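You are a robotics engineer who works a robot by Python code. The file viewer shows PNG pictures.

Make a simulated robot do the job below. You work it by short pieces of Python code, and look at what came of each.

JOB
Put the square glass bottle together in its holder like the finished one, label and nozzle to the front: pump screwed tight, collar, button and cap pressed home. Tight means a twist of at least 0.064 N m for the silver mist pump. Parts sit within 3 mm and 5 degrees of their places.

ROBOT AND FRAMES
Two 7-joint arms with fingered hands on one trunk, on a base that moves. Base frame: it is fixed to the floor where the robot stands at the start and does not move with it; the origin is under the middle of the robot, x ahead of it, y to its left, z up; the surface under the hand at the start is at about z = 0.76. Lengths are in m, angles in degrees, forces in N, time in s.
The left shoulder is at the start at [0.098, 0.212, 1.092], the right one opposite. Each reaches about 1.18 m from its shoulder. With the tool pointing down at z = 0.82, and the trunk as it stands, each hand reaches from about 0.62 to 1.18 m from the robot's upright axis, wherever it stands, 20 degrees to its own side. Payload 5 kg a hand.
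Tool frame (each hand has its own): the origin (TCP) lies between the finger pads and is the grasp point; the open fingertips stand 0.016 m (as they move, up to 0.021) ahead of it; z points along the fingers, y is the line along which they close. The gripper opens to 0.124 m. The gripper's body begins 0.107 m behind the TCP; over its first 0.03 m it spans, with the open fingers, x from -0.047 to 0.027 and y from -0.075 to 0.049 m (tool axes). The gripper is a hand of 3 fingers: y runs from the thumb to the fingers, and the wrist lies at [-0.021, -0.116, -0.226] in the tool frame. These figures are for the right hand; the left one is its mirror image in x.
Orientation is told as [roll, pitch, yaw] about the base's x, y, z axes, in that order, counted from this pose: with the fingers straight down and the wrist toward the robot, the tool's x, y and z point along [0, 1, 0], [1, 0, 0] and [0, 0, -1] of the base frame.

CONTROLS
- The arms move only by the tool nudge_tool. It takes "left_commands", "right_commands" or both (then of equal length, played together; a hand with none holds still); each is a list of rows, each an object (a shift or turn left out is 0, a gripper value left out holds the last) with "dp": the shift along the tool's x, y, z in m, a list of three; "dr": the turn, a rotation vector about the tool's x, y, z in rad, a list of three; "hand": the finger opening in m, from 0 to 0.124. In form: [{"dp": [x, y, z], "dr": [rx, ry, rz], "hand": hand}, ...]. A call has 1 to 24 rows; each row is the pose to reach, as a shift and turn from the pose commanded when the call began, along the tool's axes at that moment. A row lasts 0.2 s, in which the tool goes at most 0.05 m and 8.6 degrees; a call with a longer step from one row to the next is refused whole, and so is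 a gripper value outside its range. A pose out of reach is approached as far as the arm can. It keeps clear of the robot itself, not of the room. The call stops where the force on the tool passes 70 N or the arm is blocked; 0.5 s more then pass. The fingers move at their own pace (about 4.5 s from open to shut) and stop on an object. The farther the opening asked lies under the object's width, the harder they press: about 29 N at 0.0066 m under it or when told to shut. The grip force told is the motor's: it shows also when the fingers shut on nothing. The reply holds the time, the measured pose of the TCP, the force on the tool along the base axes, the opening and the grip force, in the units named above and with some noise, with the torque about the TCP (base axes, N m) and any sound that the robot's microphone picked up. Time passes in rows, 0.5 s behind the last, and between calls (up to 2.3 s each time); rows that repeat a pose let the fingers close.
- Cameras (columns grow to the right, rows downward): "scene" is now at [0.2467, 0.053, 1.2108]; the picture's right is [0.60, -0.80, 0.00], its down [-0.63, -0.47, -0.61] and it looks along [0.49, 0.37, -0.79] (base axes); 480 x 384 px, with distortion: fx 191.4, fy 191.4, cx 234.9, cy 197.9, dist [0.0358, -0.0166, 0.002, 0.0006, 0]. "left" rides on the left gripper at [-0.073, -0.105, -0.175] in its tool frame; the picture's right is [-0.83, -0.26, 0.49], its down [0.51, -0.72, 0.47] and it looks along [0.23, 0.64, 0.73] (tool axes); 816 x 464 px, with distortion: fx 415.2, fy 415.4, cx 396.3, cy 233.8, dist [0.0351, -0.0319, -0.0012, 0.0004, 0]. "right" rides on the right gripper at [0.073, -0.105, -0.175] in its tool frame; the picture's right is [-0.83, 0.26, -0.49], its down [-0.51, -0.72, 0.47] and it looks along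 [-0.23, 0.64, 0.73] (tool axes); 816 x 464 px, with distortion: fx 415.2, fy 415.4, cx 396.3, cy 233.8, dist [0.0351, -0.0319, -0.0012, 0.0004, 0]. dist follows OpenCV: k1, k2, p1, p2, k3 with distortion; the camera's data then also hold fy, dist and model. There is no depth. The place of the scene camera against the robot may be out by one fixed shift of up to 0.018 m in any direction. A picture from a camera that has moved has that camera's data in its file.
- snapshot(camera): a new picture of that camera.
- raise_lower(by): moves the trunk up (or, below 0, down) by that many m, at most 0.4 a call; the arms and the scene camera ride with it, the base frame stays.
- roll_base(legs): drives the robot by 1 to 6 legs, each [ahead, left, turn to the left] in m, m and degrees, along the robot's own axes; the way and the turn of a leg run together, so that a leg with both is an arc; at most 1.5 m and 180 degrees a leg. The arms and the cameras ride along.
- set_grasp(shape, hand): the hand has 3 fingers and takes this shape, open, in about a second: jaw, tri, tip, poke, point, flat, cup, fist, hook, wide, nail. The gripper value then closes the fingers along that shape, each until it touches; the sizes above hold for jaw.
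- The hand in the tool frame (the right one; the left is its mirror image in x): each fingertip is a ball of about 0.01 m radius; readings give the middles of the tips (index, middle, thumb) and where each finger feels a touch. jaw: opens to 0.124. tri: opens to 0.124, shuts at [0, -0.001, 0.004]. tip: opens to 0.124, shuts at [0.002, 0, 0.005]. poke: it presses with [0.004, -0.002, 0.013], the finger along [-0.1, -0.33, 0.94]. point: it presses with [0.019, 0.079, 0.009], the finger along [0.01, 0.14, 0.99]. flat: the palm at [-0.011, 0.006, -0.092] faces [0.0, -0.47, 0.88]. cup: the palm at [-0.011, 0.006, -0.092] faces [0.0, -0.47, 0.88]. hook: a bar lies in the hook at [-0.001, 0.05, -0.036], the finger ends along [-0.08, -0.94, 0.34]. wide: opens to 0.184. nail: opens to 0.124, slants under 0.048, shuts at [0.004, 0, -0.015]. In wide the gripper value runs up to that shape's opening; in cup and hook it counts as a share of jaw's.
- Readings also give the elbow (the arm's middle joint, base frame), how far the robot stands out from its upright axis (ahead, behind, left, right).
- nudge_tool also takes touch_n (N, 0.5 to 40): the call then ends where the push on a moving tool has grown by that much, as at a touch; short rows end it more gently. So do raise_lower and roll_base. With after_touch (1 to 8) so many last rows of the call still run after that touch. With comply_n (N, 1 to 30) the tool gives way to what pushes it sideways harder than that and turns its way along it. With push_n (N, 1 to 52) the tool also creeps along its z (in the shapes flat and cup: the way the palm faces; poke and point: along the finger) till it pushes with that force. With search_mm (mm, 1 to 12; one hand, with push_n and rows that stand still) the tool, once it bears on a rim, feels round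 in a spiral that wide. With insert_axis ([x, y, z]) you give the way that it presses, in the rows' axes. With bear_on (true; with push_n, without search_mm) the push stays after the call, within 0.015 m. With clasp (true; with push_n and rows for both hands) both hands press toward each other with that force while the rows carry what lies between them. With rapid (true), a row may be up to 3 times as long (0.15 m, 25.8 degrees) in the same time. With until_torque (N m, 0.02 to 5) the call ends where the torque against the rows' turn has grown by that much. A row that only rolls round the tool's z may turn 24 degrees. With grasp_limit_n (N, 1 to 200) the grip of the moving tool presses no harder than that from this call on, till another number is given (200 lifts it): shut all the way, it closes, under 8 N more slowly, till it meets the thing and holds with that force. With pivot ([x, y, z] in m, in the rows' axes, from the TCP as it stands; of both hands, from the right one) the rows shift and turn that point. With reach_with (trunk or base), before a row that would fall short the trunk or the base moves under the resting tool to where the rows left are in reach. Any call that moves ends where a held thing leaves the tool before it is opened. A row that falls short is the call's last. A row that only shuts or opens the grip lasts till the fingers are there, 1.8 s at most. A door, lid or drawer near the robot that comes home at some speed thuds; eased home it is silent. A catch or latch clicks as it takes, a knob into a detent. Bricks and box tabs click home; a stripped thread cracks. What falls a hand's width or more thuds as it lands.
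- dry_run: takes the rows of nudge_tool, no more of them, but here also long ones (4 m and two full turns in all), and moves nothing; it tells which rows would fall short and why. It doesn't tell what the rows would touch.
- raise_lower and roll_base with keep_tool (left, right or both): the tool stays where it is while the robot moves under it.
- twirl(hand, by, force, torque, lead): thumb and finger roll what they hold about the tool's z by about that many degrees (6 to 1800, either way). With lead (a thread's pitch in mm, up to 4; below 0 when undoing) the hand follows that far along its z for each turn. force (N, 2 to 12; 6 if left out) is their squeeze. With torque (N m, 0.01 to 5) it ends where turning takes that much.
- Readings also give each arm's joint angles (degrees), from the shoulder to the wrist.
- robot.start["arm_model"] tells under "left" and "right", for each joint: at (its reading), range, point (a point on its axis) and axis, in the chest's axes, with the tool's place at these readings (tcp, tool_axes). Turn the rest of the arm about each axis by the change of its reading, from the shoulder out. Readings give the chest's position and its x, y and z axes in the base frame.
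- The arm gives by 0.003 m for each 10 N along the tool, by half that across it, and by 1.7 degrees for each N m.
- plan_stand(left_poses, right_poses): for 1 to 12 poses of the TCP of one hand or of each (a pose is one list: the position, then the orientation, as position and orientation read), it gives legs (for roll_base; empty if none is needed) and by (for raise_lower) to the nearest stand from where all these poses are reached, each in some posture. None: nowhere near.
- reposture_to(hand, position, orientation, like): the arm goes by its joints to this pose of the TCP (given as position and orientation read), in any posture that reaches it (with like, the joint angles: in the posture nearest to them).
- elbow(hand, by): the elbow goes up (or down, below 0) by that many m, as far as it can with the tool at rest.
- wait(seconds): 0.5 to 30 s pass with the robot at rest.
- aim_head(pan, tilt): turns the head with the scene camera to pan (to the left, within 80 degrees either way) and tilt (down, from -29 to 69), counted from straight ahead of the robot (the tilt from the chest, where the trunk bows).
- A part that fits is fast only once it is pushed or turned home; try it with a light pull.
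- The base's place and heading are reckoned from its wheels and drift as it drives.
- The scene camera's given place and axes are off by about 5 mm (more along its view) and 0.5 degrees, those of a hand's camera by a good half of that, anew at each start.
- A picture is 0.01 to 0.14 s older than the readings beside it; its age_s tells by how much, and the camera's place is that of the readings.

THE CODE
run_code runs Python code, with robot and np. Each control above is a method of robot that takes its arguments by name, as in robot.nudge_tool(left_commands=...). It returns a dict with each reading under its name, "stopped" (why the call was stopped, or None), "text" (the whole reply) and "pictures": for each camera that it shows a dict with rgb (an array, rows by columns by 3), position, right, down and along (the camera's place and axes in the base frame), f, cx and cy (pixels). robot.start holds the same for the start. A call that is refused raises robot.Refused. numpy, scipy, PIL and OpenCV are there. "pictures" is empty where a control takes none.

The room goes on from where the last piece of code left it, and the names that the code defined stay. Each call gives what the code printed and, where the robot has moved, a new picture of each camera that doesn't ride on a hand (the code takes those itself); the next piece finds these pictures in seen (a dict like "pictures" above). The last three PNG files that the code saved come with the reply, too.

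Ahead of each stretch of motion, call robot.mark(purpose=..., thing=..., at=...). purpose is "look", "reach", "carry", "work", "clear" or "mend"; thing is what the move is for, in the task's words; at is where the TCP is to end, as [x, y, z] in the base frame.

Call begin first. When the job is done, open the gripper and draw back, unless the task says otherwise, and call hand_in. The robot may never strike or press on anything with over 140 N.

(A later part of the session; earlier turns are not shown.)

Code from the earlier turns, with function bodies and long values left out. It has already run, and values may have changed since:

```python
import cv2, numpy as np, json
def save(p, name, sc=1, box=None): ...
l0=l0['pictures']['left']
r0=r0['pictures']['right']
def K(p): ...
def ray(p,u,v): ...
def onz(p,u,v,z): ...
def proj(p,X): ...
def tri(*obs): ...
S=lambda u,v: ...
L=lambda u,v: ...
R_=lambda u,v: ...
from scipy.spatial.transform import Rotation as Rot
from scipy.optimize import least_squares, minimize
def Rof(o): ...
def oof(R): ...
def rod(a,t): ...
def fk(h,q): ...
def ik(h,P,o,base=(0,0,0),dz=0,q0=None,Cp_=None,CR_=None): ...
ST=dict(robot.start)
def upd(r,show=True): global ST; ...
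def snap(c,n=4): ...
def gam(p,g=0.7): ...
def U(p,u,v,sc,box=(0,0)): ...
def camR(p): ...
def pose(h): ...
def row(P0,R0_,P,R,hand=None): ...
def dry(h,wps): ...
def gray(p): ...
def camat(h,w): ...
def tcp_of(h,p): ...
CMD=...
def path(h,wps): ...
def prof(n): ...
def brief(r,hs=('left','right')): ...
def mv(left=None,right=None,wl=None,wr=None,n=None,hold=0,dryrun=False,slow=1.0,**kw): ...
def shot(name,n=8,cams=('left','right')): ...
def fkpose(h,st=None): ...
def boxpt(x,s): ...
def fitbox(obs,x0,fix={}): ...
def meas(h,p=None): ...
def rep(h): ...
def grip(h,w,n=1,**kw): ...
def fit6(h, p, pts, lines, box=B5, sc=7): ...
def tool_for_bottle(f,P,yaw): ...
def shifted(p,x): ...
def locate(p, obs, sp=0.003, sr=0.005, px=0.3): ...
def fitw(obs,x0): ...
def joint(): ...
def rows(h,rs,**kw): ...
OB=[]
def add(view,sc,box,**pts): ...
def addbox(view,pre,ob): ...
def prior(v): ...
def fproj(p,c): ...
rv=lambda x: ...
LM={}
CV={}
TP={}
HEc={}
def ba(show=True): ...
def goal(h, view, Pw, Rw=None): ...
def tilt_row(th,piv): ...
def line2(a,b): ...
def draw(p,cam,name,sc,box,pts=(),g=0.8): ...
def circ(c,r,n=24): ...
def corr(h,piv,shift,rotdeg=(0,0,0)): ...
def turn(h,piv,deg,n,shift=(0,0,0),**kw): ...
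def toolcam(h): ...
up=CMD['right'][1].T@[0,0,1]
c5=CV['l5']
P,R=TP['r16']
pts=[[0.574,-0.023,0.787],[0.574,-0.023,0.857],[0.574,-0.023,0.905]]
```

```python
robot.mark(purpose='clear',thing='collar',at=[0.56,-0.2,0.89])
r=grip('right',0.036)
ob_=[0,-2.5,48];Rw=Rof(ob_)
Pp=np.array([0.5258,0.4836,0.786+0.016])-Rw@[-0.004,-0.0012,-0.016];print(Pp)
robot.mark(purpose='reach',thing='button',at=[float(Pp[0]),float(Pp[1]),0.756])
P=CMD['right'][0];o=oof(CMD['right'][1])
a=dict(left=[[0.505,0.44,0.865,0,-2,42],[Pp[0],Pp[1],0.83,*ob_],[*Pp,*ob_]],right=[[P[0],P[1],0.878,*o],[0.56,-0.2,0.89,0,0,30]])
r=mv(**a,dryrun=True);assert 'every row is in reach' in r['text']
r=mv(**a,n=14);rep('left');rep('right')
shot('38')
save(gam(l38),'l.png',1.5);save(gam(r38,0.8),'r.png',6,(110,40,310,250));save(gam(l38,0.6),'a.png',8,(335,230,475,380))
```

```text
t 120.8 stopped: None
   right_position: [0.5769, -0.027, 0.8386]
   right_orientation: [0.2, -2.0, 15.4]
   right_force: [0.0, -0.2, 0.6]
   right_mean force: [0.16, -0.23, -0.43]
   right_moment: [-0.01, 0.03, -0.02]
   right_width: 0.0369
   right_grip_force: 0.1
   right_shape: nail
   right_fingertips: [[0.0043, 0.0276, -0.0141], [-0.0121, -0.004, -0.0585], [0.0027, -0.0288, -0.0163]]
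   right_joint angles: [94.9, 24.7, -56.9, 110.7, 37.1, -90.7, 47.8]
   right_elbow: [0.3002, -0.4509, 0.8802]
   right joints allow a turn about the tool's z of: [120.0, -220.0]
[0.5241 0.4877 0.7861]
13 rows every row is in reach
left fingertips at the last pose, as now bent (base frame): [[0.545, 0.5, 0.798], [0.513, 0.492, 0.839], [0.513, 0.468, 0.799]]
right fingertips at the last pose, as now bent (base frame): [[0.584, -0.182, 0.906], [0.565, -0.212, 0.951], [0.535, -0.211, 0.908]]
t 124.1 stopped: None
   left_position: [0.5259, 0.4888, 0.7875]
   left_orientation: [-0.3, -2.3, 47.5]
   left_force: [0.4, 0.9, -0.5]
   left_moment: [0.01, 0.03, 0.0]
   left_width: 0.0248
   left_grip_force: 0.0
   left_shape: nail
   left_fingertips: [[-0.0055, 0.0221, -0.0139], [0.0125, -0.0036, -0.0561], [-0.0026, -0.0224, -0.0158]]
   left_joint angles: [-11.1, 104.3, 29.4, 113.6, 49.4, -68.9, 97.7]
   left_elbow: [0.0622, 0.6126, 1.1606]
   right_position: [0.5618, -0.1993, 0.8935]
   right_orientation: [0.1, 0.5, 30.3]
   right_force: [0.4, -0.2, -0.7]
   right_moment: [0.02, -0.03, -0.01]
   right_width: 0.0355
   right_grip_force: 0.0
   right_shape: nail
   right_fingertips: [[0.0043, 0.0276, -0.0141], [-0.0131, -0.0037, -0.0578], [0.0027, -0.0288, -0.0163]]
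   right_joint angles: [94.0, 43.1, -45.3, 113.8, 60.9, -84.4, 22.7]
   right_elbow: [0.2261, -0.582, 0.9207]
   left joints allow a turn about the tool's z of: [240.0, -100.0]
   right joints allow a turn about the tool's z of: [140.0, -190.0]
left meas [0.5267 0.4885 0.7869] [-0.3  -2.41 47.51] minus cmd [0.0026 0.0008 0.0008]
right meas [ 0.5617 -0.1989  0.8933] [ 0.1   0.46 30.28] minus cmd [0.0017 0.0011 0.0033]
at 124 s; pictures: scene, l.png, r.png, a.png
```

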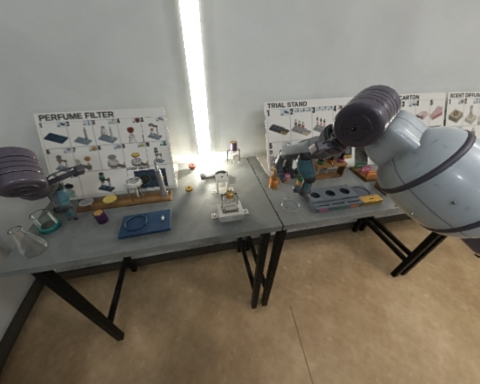

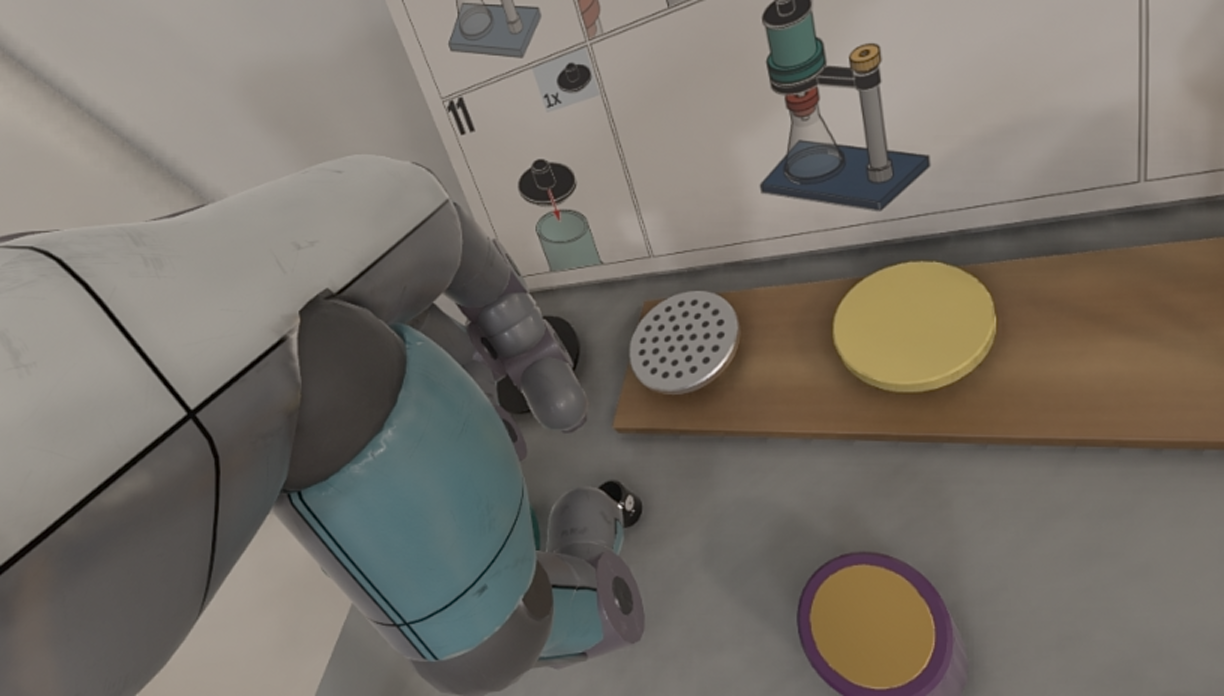

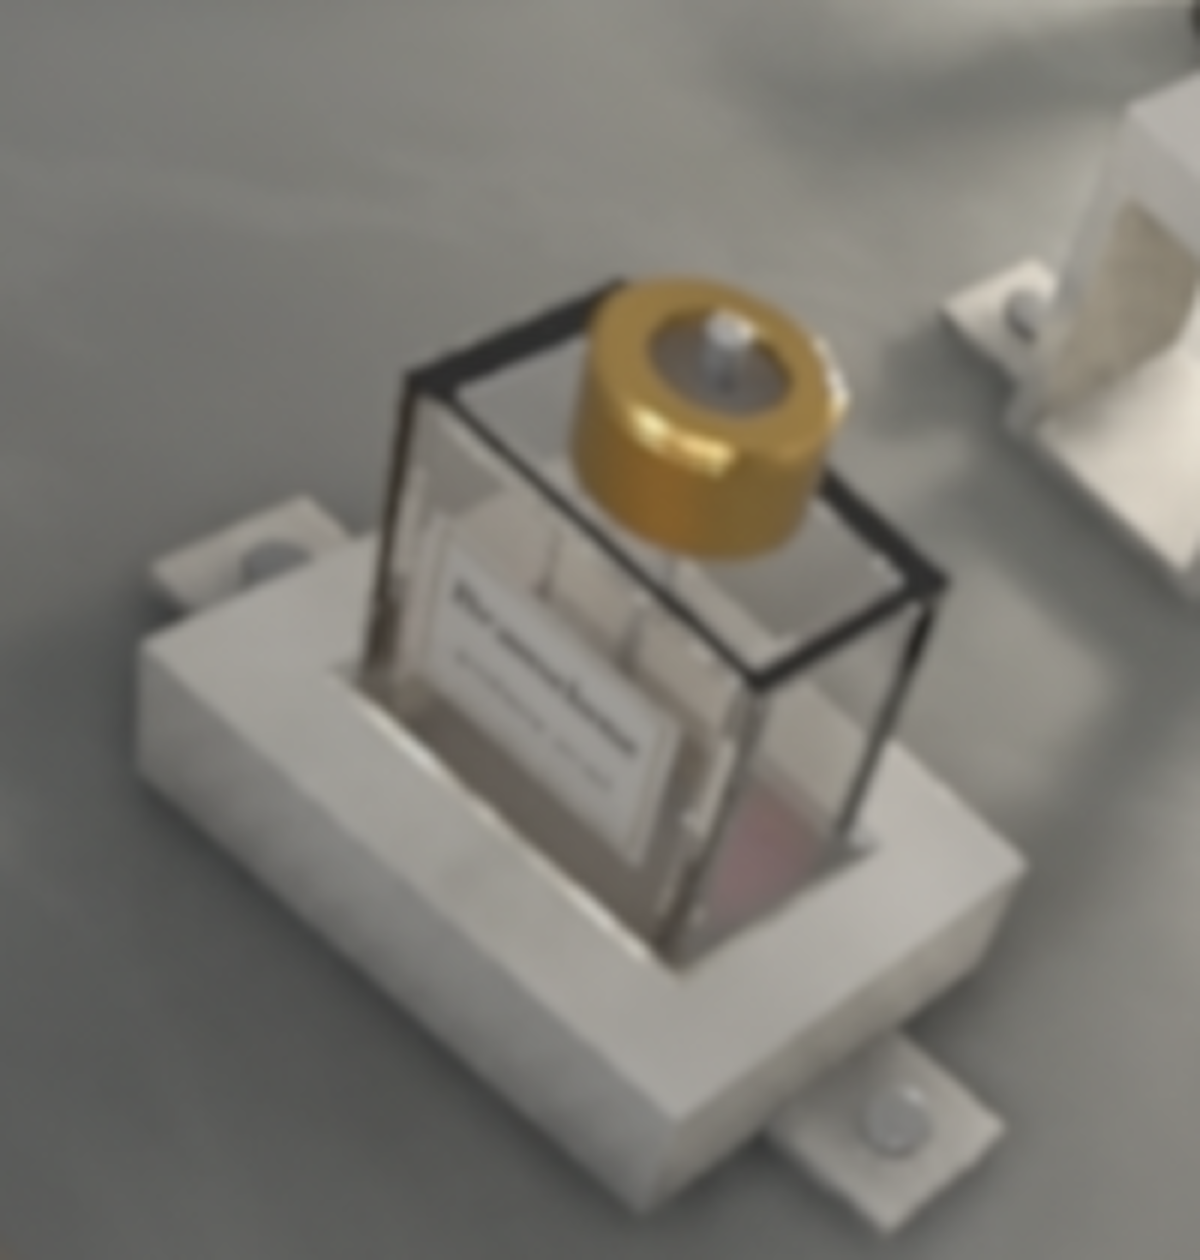

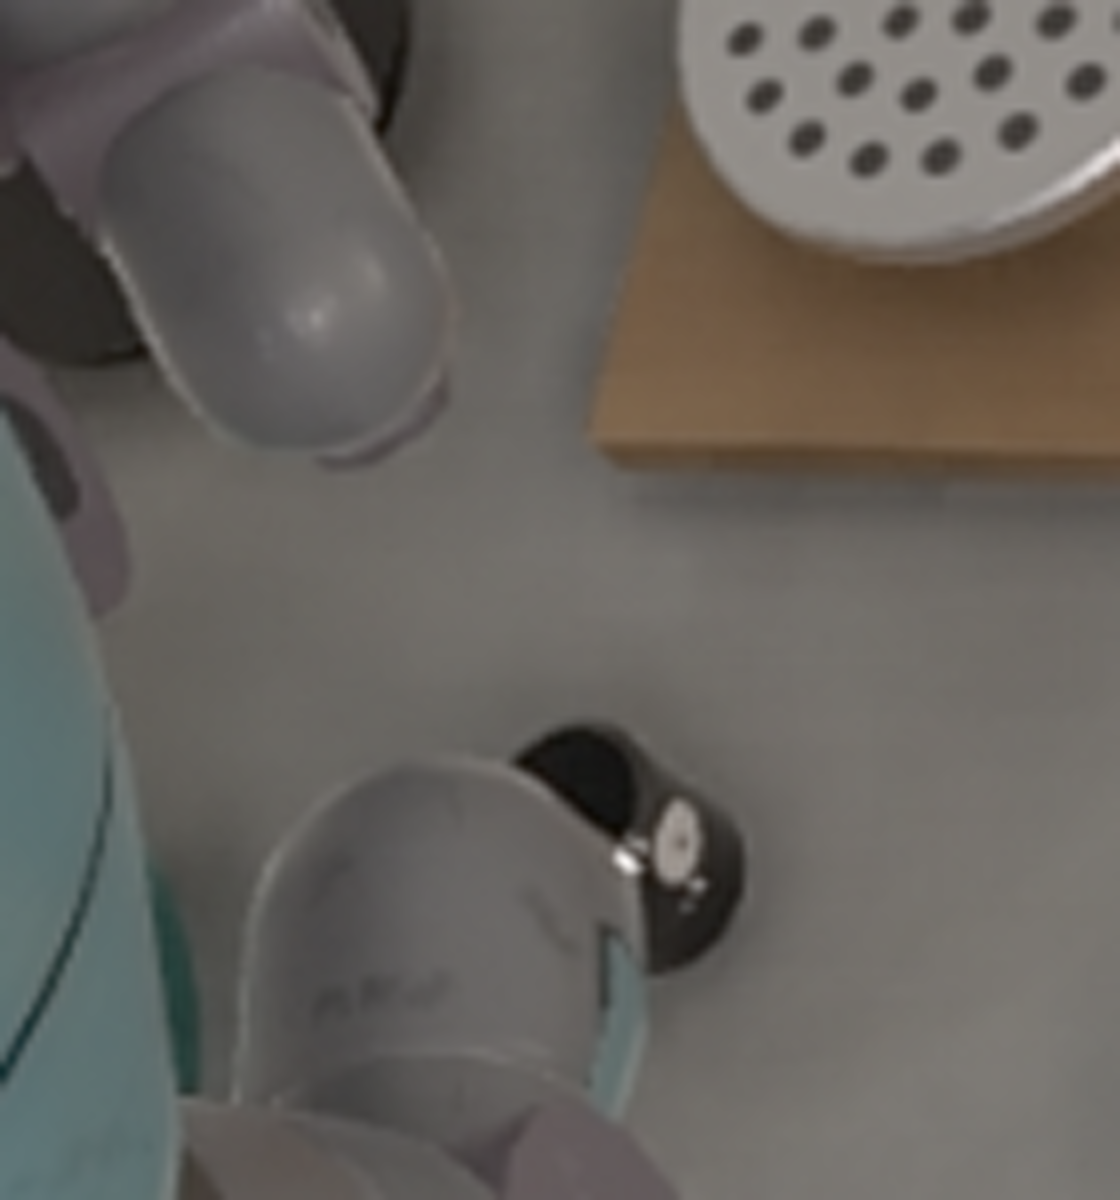

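```python
add('l5',24,(472,170),btn=(398,372),noz=(622,528))
add('l38',1.5,(0,0),sieve=(684,340),yel=(914,321),cap=(872,626));add('l38',8,(335,230),noz=(681,841),brd=(588,441))
add('l5',1.5,(0,0),brd=(761,230));add('l4',1.5,(0,0),brd=(802,313));add('l3',1.5,(0,0),brd=(803,307))
R38=(110,40)
add('r38',6,R38,hNLt=(140,643),hNLb=(133,768),hNRt=(679,1121),hNRb=(640,1221),hFRt=(1032,863),hR=(897,1117),b3NLt=(404,374),b3NRt=(757,694),b3FRt=(955,585),st3=(729,326),ct3=(723,365))
ba(True);P,R=TP['l38'];print(LM['btn'],LM['noz'],LM['brd'],LM['cap'],P,oof(R),R.T@(LM['btn']-P))
d=LM['noz']-LM['btn'];print('nozzle dir',np.degrees(np.arctan2(d[1],d[0])),np.linalg.norm(d[:2]))
bt=LM['btn'];ov=[(circ(bt,0.0058),(255,0,0)),(circ([*bt[:2],0.762],0.0058),(0,255,0)),([LM['noz']],(0,0,255))]
draw(l38,CV['l38'],'a.png',20,(390,312,440,360),ov,0.6);draw(l5,CV['l5'],'b.png',24,(472,170,512,210),ov,0.6);draw(l3,CV['l3'],'c.png',24,(528,213,562,246),ov,0.6)
```

```text
l11 [-0.3  0.   0.4] [-0.    0.01  0.1 ] err 0.47 []
l12 [ 0.1  0.1 -0. ] [ 0.02 -0.01 -0.01] err 0.23 []
l13 [ 0.2  0.2 -0.1] [-0.03  0.05 -0.05] err 0.32 []
l17 [ 0.   0.1 -0. ] [ 0.03 -0.   -0.  ] err 0.23 []
l21 [ 0.4 -0.  -0.3] [-0.03 -0.07 -0.05] err 0.32 []
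l29 [-0.1  0.1  0.2] [-0.01 -0.02 -0.  ] err 0.4 []
l3 [-0.5 -0.2  0.1] [-0.04  0.07 -0.03] err 0.39 [('brd', 1.1)]
l32 [ 0.1 -0.   0.1] [ 0.06 -0.02 -0.  ] err 0.28 []
l38 [ 0.3 -1.1 -0.3] [-0.03 -0.01  0.04] err 0.53 [('sieve', 1.1)]
l4 [-0.1  0.1  0. ] [ 0.04 -0.01  0.  ] err 0.31 [('brd', 1.3)]
l5 [-0.   0.7  0.1] [ 0.03 -0.02  0.  ] err 0.43 [('brd', 1.3)]
l8 [ 0.3 -0.2 -0. ] [-0.01 -0.02  0.01] err 0.18 []
l9 [ 0.3  0.1 -0.4] [ 0.01 -0.    0.01] err 0.35 []
r12 [-0.1  0.   0.3] [-0.01  0.03 -0.04] err 0.45 [('peg', 1.5)]
r13 [ 0.1 -0.1 -0.2] [ 0.08  0.03 -0.07] err 0.3 []
r14 [-0.5  0.   0.1] [-0.   -0.03 -0.01] err 0.33 []
r16 [ 0.3  0.7 -0.1] [-0.05 -0.04  0.03] err 0.29 []
r21 [-0.6 -0.   0.3] [ 0.06  0.03 -0.04] err 0.35 []
r22 [ 0.2 -0.5 -0.3] [0.02 0.01 0.05] err 0.31 []
r23 [0.5 0.1 0.6] [-0.02  0.01  0.  ] err 0.18 []
r25 [-0.4  0.9 -0.2] [-0.    0.01  0.01] err 0.28 []
r29 [-0.  -0.8 -0.3] [-0.03 -0.04  0.08] err 0.26 []
r3 [ 0.2 -0.7 -0.4] [-0.01  0.05 -0.03] err 0.43 [('nut', 1.3)]
r32 [-0.9  0.1 -0.6] [-0.   -0.03  0.02] err 0.27 []
r38 [-0.1 -0.  -0.4] [-0.03 -0.01  0.02] err 0.27 []
r4 [0.4 0.1 0.5] [ 0.05  0.   -0.02] err 0.24 []
r8 [0.1 0.1 1. ] [ 0. -0.  0.] err 0.41 [('bNLt', 1.4), ('bFLt', 1.1)]
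HE left [-0.1  0.1  1.1] [-0.21  0.08 -0.09] sd [0.6 0.5 1.5] right [ 2.5 -2.  -1.7] [-0.05  0.18  0.05] sd [0.7 0.6 1.6] pre [-0.4819  1.1025 -2.5456]
[0.5251 0.4843 0.7764] [0.5269 0.4782 0.7728] [0.5506 0.5008 0.7711] [0.5202 0.39   0.8009] [0.527  0.4874 0.7866] [-0.3254 -2.401  47.5489] [-0.0007 -0.004   0.01  ]
nozzle dir -73.223245344255 0.006370695022365778
at 124 s; pictures: a.png, b.png, c.png
```

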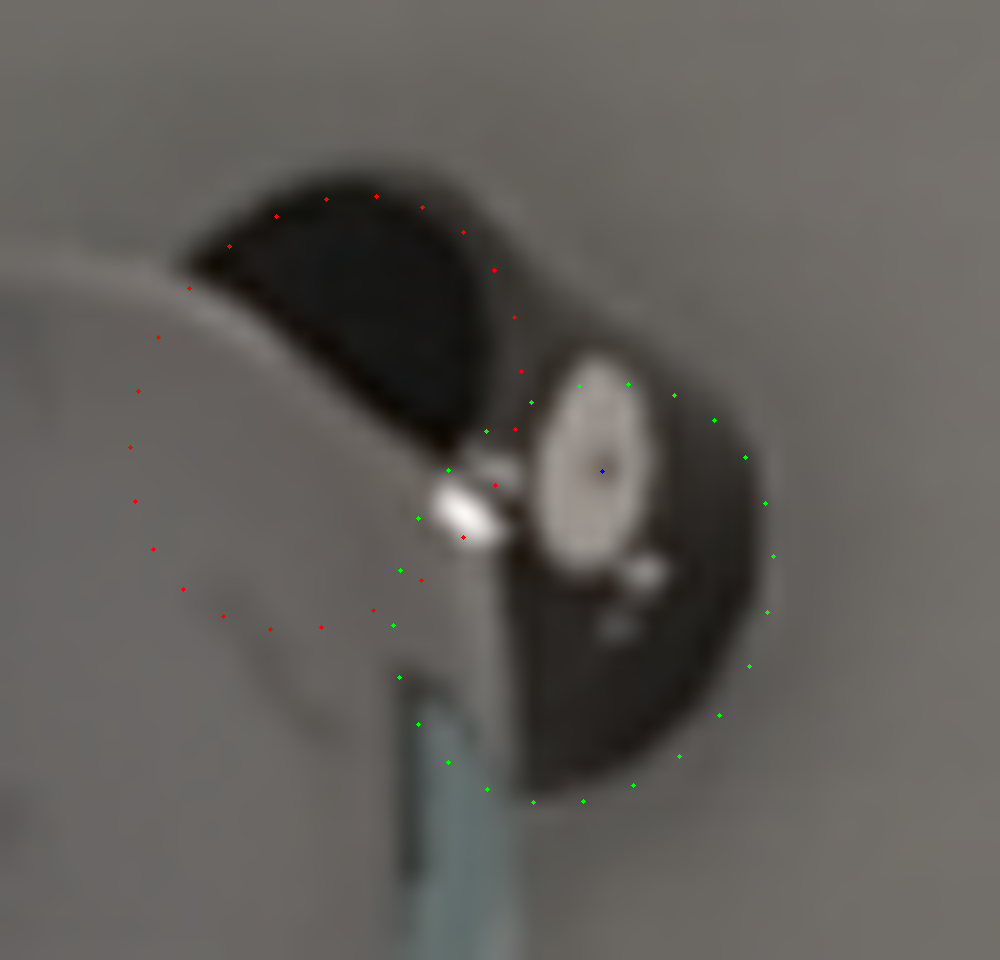

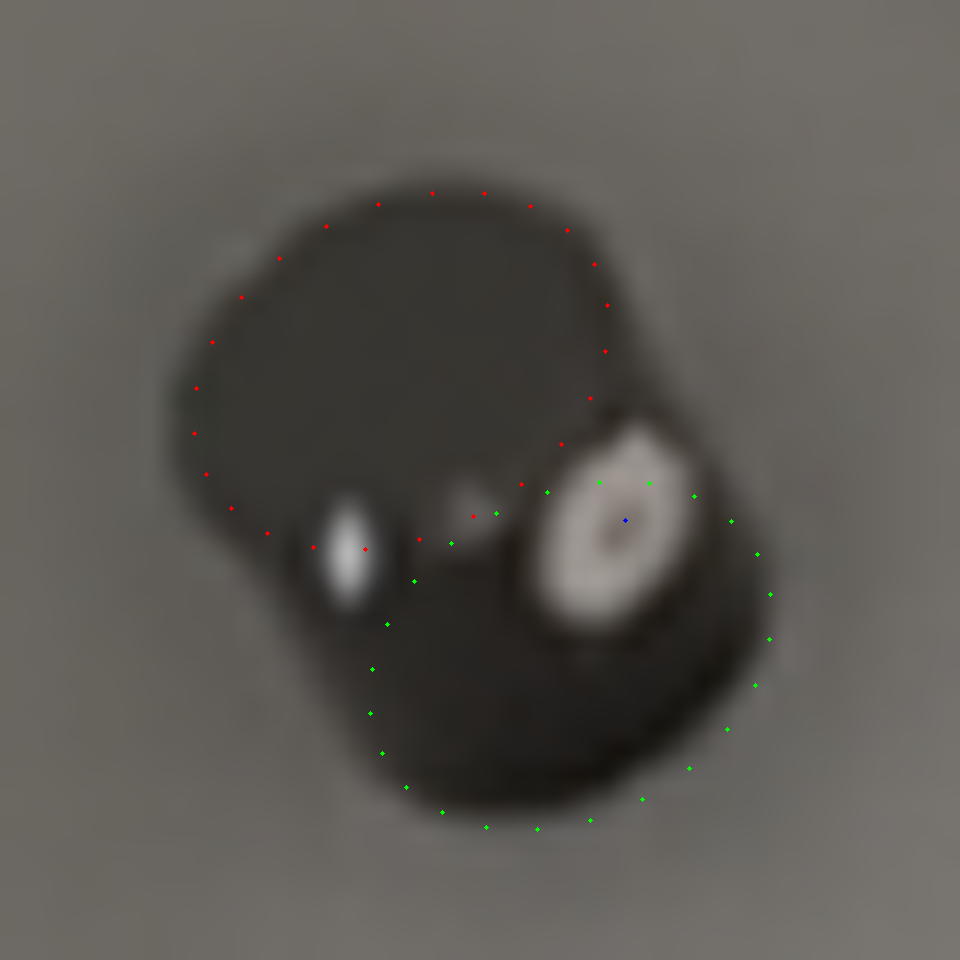

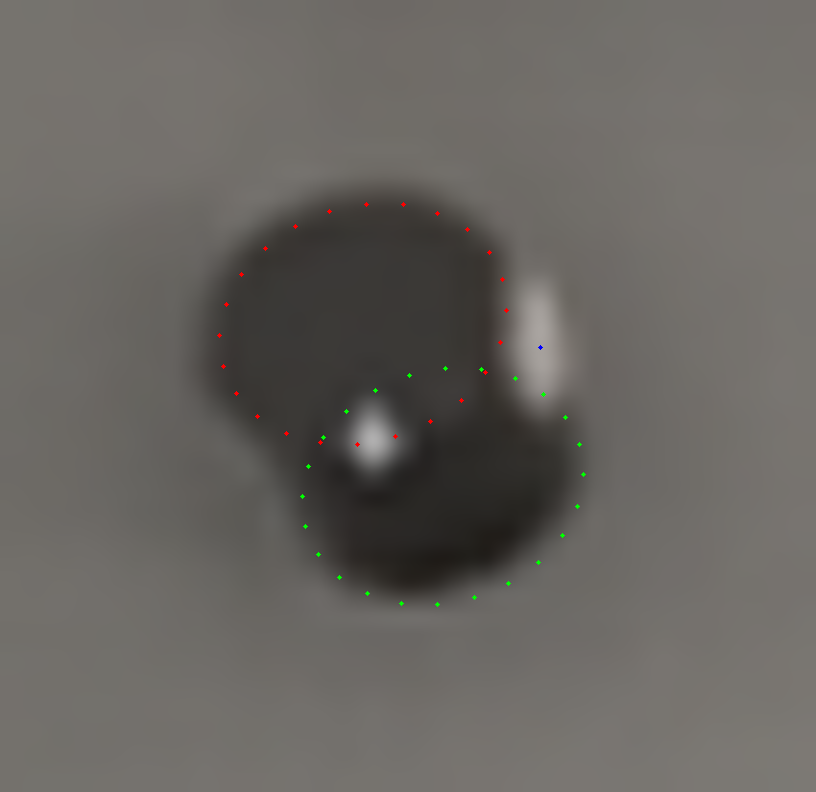

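```python
OB[:]=[o for o in OB if o[1]!='brd'];ba(False);print(LM['btn'],LM['noz'])
Rw=Rof([0,-2.5,52]);Pw=np.array([*LM['btn'][:2],0.7545+0.016])-Rw@[-0.004,-0.001,-0.016]
g=goal('left','l38',Pw,Rw);print(Pw,np.round(g,4))
r=mv(left=[[g[0],g[1],g[2]+0.02,*g[3:]],g],n=10,touch_n=2.5,wl=0.0205);rep('left')
shot('39',cams=('left',))
save(gam(l39),'l.png',1.5);save(gam(l39,0.6),'a.png',8,(335,230,475,380))
```

```text
HE left [-0.2  0.1  1.1] [-0.21  0.09 -0.09] sd [0.6 0.5 1.5] right [ 2.5 -2.1 -1.6] [-0.05  0.18  0.05] sd [0.7 0.6 1.5] pre [-0.4831  1.169  -2.6628]
[0.5252 0.4843 0.7763] [0.527  0.4782 0.7727]
[0.5231 0.4881 0.7546] [ 0.5201  0.4885  0.7539  0.3079 -2.6125 52.4453]
t 126.8 stopped: stopped in row 10 (left hand): the force on the tool changed by as much as was asked; the commanded pose now lies on the row's line, as far along as the tool got
   left_position: [0.5231, 0.4895, 0.7553]
   left_orientation: [-0.1, -2.4, 52.1]
   left_force: [0.5, -0.3, 1.5]
   left_moment: [-0.03, 0.01, -0.01]
   left_width: 0.0196
   left_grip_force: 0.1
   left_shape: nail
   left_fingertips: [[-0.0052, 0.0205, -0.0139], [0.0128, -0.0039, -0.0568], [-0.0033, -0.021, -0.0161]]
   left_touch: [[-0.0106, 0.014, -0.0037], -, [-0.0032, -0.0224, -0.0065]]
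   left_joint angles: [-15.3, 106.9, 28.9, 112.7, 48.3, -69.1, 105.4]
   left_elbow: [0.0828, 0.6073, 1.1642]
   left joints allow a turn about the tool's z of: [240.0, -90.0]
   stopped in row 10 (left hand): the force on the tool changed by as much as was asked; the commanded pose now lies on the row's line, as far along as the tool got
left meas [0.5226 0.4895 0.7551] [-0.13 -2.42 52.16] minus cmd [-0.0005 -0.     -0.0002]
at 127 s; pictures: scene, l.png, a.png
```

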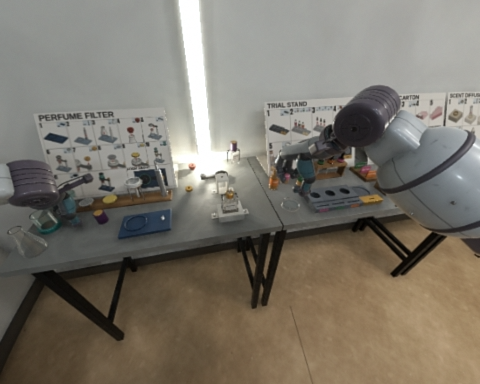

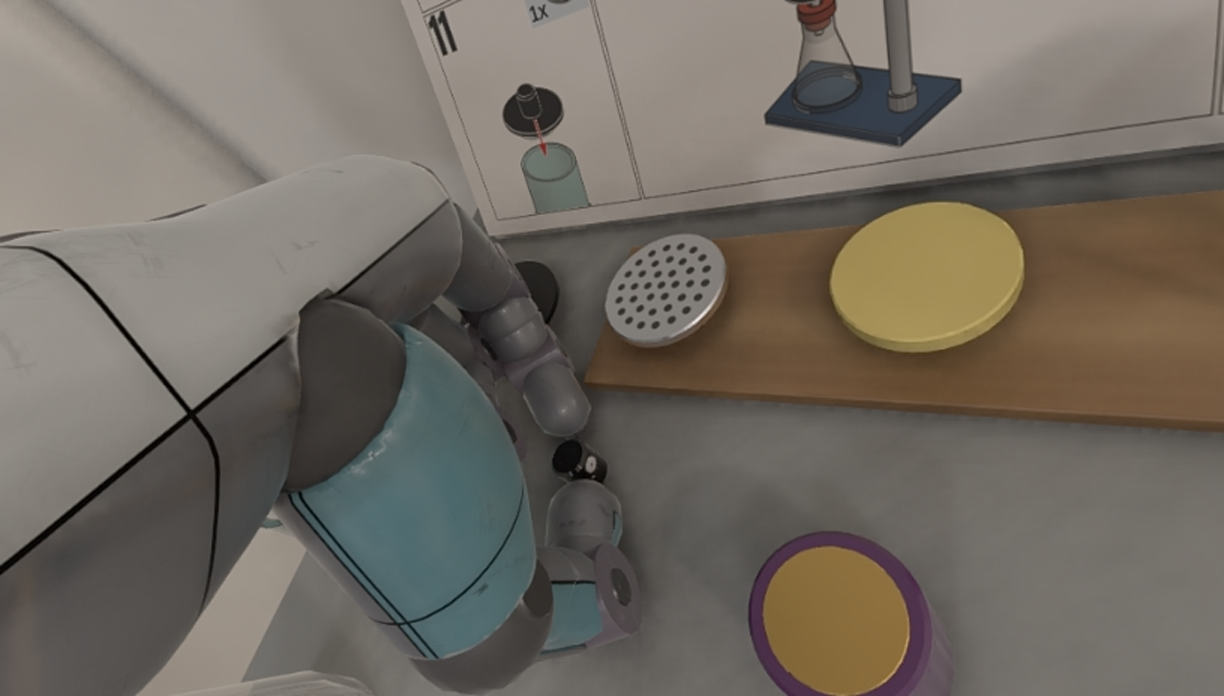

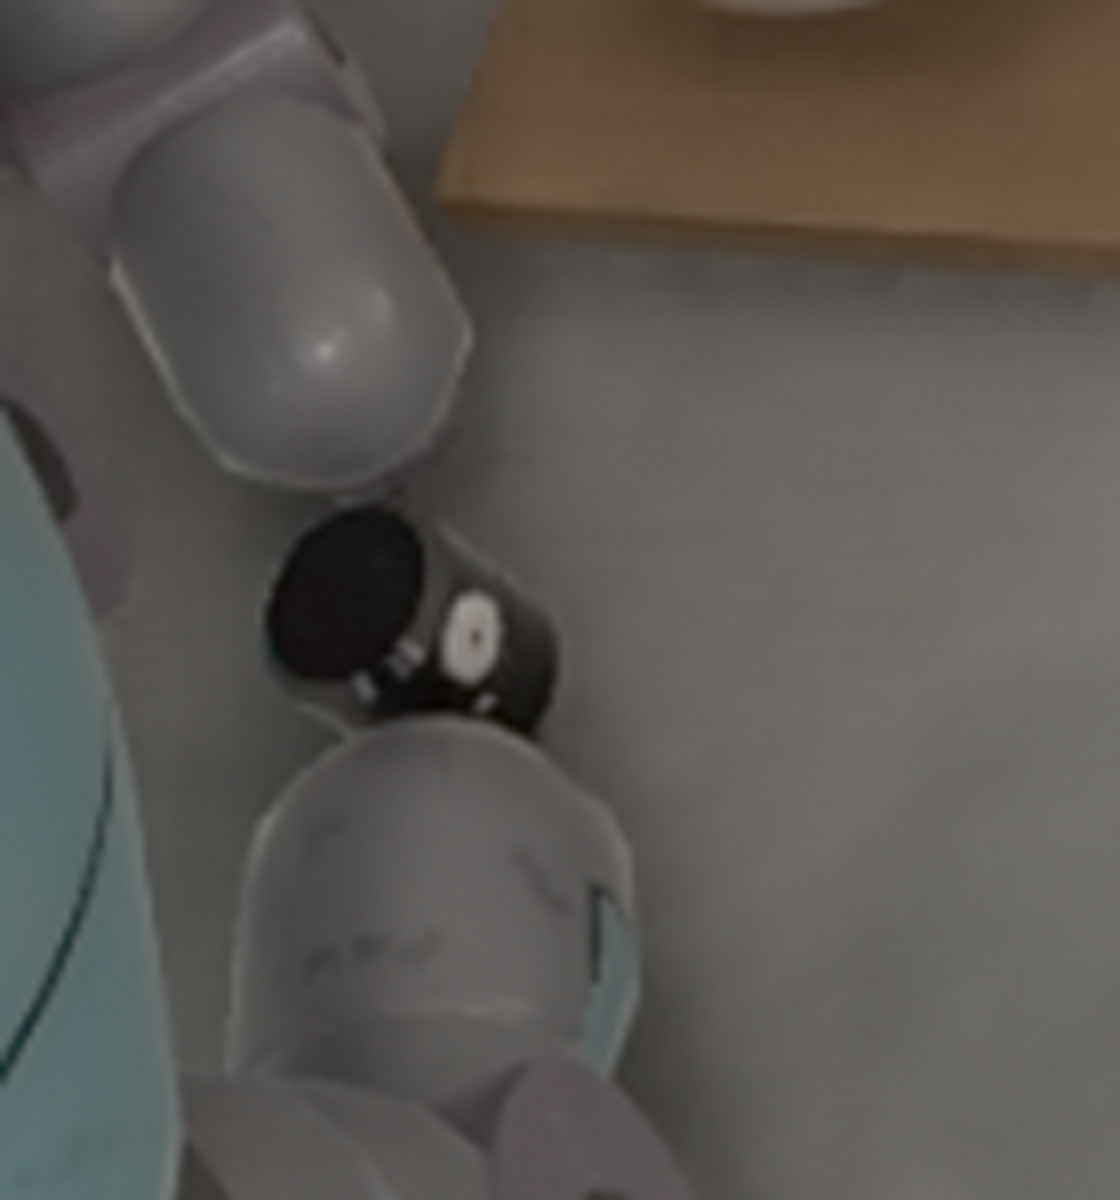

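```python
tcl=toolcam('left');T39=(335,230)
for z in (-0.018,-0.019,-0.020,-0.021): print(onz(*U(tcl,346,594,8,T39),z))
print((proj(tcl,np.array(ST['left_fingertips'])[[0,2]])+.5-T39)*8)
r=rows('left',[{'dp':[0,0,0],'hand':0.0}]*4,push_n=2,grasp_limit_n=5)
shot('40',cams=('left',))
save(gam(l40,0.6),'a.png',8,(335,230,475,380))
```

```text
[-0.0024  0.0009 -0.018 ]
[-0.0029  0.0002 -0.019 ]
[-0.0033 -0.0005 -0.02  ]
[-0.0038 -0.0012 -0.021 ]
[[345.2801 342.1851]
 [468.2673 925.6651]]
t 128.6 stopped: None
   left_position: [0.5224, 0.4891, 0.7544]
   left_orientation: [0.0, -2.5, 52.1]
   left_force: [0.5, -0.3, 1.4]
   left_mean force: [0.01, 0.02, 0.73]
   left_moment: [-0.01, 0.02, 0.03]
   left_width: 0.0095
   left_grip_force: 4.6
   left_shape: nail
   left_fingertips: [[-0.0063, 0.013, -0.0153], [0.0136, -0.005, -0.0682], [-0.0036, -0.0153, -0.0166]]
   left_touch: [[-0.0068, 0.0054, -0.0118], -, [-0.0039, -0.0082, -0.0159]]
   left_joint angles: [-15.4, 106.9, 28.9, 112.7, 48.1, -69.0, 105.6]
   left_elbow: [0.085, 0.6057, 1.1658]
   left joints allow a turn about the tool's z of: [240.0, -90.0]
left meas [0.5229 0.4888 0.7543] [-0.07 -2.51 52.13] minus cmd [0. 0. 0.]
at 129 s; pictures: scene, a.png
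```

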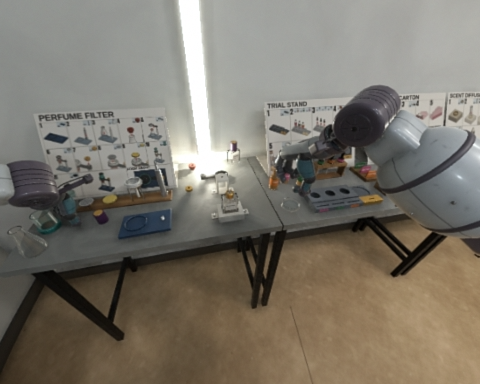

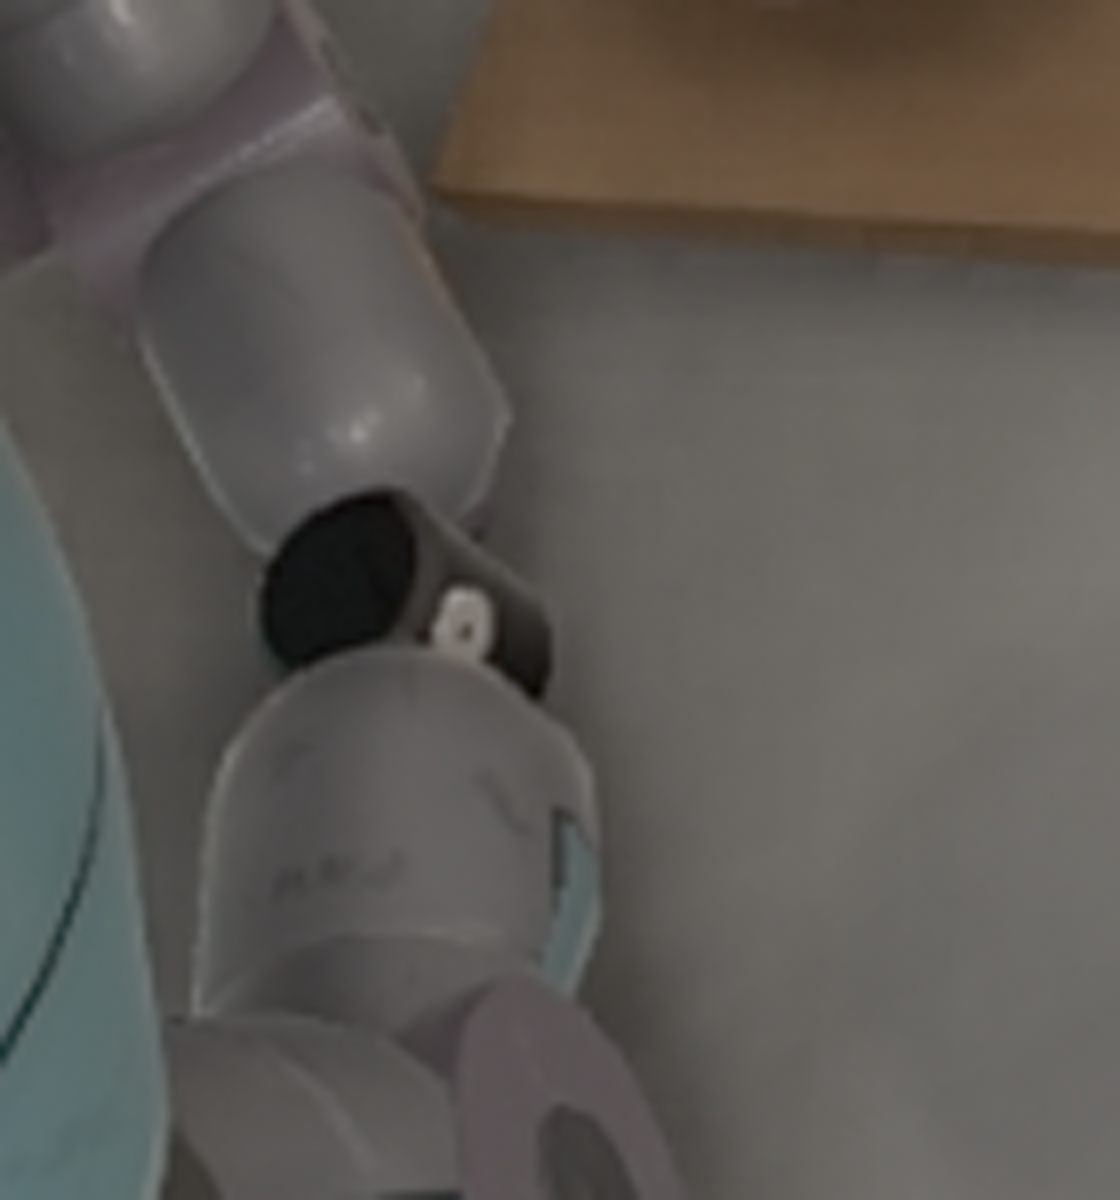

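```python
robot.mark(purpose='carry',thing='button',at=[0.577,-0.021,0.852])
P=CMD['left'][0];o=oof(CMD['left'][1]);print(o)
r=mv(left=[P[0]+0.001,P[1]-0.002,P[2]+0.035,*o],n=6);rep('left')
shot('41',cams=('left',))
save(gam(l41,0.6),'a.png',8,(335,230,475,380))
```

```text
[ 0.3079 -2.6125 52.4453]
t 130.1 stopped: None
   left_position: [0.5244, 0.4882, 0.7887]
   left_orientation: [-0.1, -2.4, 52.1]
   left_force: [-0.5, -0.2, 0.6]
   left_moment: [-0.04, 0.0, -0.02]
   left_width: 0.0094
   left_grip_force: 5.2
   left_shape: nail
   left_fingertips: [[-0.0063, 0.013, -0.0153], [0.0136, -0.005, -0.0682], [-0.0036, -0.0153, -0.0166]]
   left_touch: [[-0.0055, 0.0053, -0.015], -, [-0.0043, -0.0073, -0.0156]]
   left_joint angles: [-11.6, 105.9, 29.4, 113.5, 50.7, -71.7, 102.2]
   left_elbow: [0.0729, 0.6106, 1.1717]
   left joints allow a turn about the tool's z of: [240.0, -90.0]
left meas [0.5251 0.4884 0.7886] [-0.11 -2.44 52.1 ] minus cmd [ 0.0012  0.0016 -0.0007]
at 130 s; pictures: scene, a.png
```

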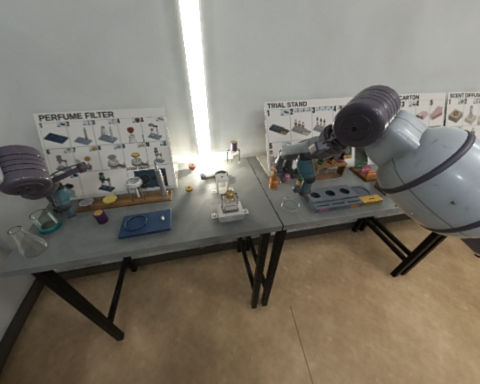

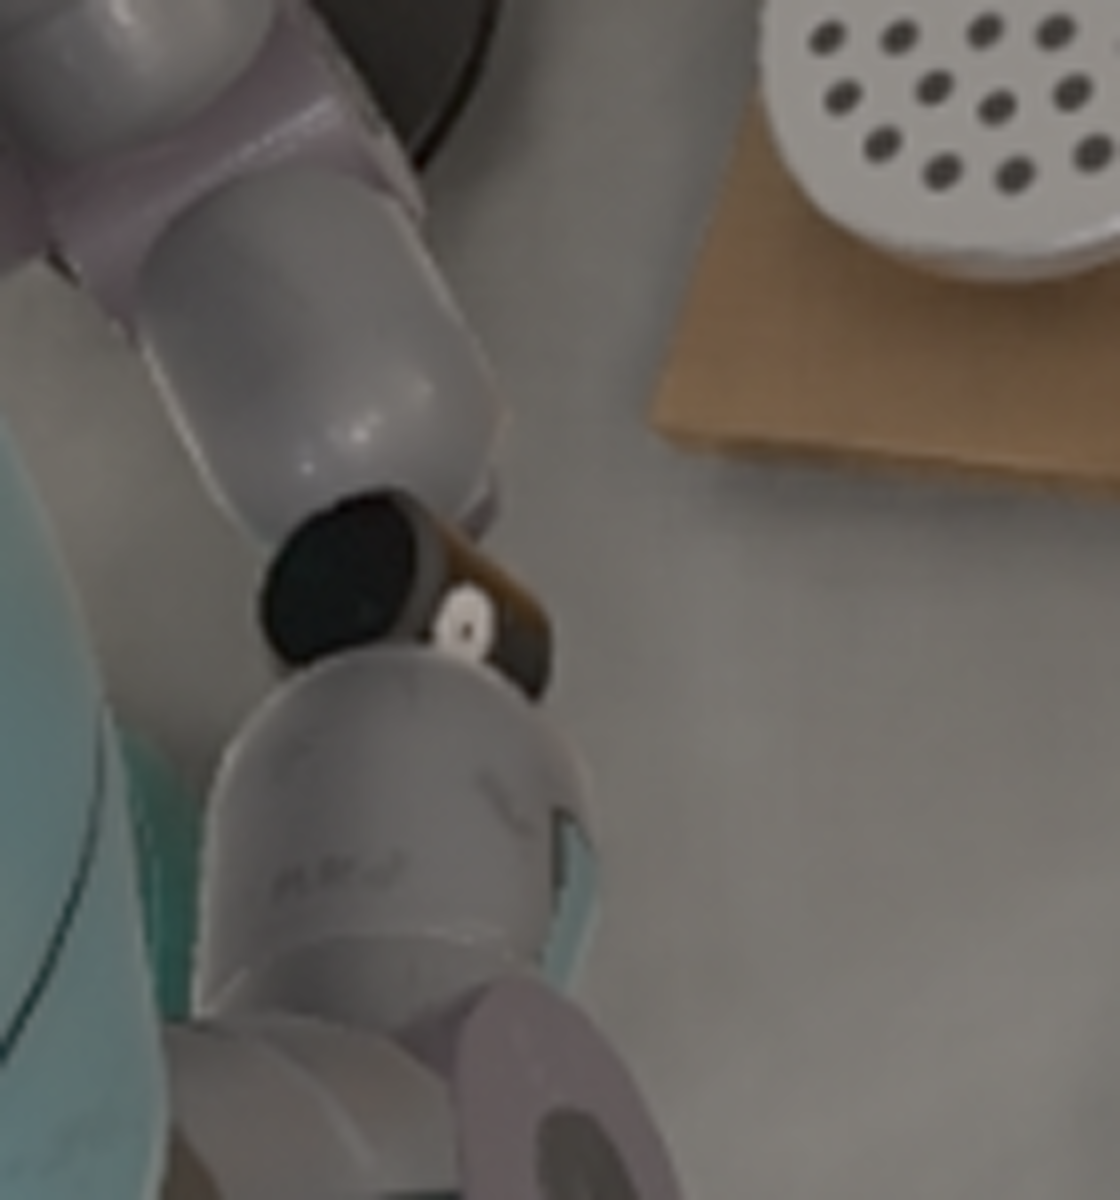

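```python
c38=CV['r38']
st3=onz(*U(c38,729,326,6,R38),0.8640);ct3=onz(*U(c38,723,365,6,R38),0.857)
cs=[onz(*U(c38,*uv,6,R38),0.8405) for uv in ((404,374),(757,694),(955,585))];print(st3,ct3,(cs[0]+cs[2])/2,np.degrees(np.arctan2(*(cs[0]-cs[1])[[1,0]]))-90,np.linalg.norm(cs[0]-cs[1]))
def nozdir(cam,topw,uv,axis=(0,0,1),r=0.0064,dz=0.0036):
    Q=Rot.align_vectors([axis],[[0,0,1]])[0].as_matrix()
    f=lambda x:np.r_[(proj(cam,topw+Q@[r*np.cos(x[0]),r*np.sin(x[0]),-x[1]])[0]-uv)/0.2,(x[1]-dz)/0.0005]
    best=min((least_squares(f,[a,dz],x_scale=[1,1e-3]) for a in (-3,-2,-1.3)),key=lambda s:s.cost)
    return round(np.degrees(best.x[0]),1),round(best.x[1]*1000,2),round(best.cost,2)
def wcam(h,P,R):
    t,Rc=HEc[h];q=dict(l0 if h=='left' else r0);M=R@Rc;q.update(position=P+R@t,right=M[:,0],down=M[:,1],along=M[:,2]);return q
for v,tp_,nz_ in (('l39',(346,594),(476,637)),('l41',(339,583),(465,629))):
    P,R=prior(v);c=wcam('left',P,R);top=onz(*U(c,*tp_,8,T39),P[2]+0.0205);print(v,R.T@(top-P),nozdir(c,top,np.array(U(c,*nz_,8,T39)[1:])))
yp=52.1+(-165.5+76)
Rw=Rof([-0.1,-2.45,yp]);o=[-0.1,-2.45,yp]
Pn=np.array([st3[0],st3[1],0.8635+0.016])-Rw@[-0.0040,-0.0008,-0.016];print(Pn,yp)
P=CMD['left'][0];o0=oof(CMD['left'][1])
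wps=[[P[0],P[1]-0.005,0.84,*o0],[0.515,0.40,0.885,0,-2.5,40],[0.52,0.2,0.895,0,-2.5,0],[Pn[0]-0.004,Pn[1]+0.015,0.885,o[0],o[1],yp+2],[*Pn,*o]]
r=mv(left=wps,dryrun=True);assert 'every row is in reach' in r['text']
r=mv(left=wps,n=19);rep('left')
shot('42',16)
save(gam(l42,0.7),'a.png',5,(320,230,580,464));save(gam(r42,0.7),'r.png',6,(110,40,310,250))
```

```text
[ 0.5746 -0.0217  0.864 ] [ 0.5758 -0.021   0.857 ] [ 0.5741 -0.023   0.8405] 15.209137292583065 0.050003321848813294
l39 [-0.0036 -0.0008 -0.0205] (np.float64(-74.1), np.float64(4.71), np.float64(2.71))
l41 [-0.0033  0.0001 -0.0205] (np.float64(-76.7), np.float64(4.51), np.float64(1.81))
[ 0.5782 -0.0195  0.8635] -37.4
15 rows every row is in reach
left fingertips at the last pose, as now bent (base frame): [[0.582, -0.031, 0.881], [0.579, -0.004, 0.933], [0.561, -0.011, 0.881]]
t 134.4 stopped: None
   left_position: [0.5766, -0.0196, 0.8659]
   left_orientation: [-0.4, -2.5, -37.4]
   left_force: [-0.1, -0.4, 0.6]
   left_moment: [0.02, 0.0, -0.03]
   left_width: 0.0082
   left_grip_force: 4.9
   left_shape: nail
   left_fingertips: [[-0.0063, 0.013, -0.0153], [0.0131, -0.0036, -0.0694], [-0.0024, -0.0153, -0.0159]]
   left_touch: [[-0.0043, 0.0054, -0.0141], -, [-0.005, -0.0076, -0.0157]]
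   left_joint angles: [-26.8, 139.9, 54.3, 112.6, 72.8, -34.7, 48.6]
   left_elbow: [0.2894, 0.4307, 1.2521]
   left joints allow a turn about the tool's z of: [10.0, -60.0]
left meas [ 0.5767 -0.0201  0.8655] [ -0.43  -2.51 -37.46] minus cmd [-0.0014 -0.0006  0.002 ]
at 134 s; pictures: scene, a.png, r.png
```

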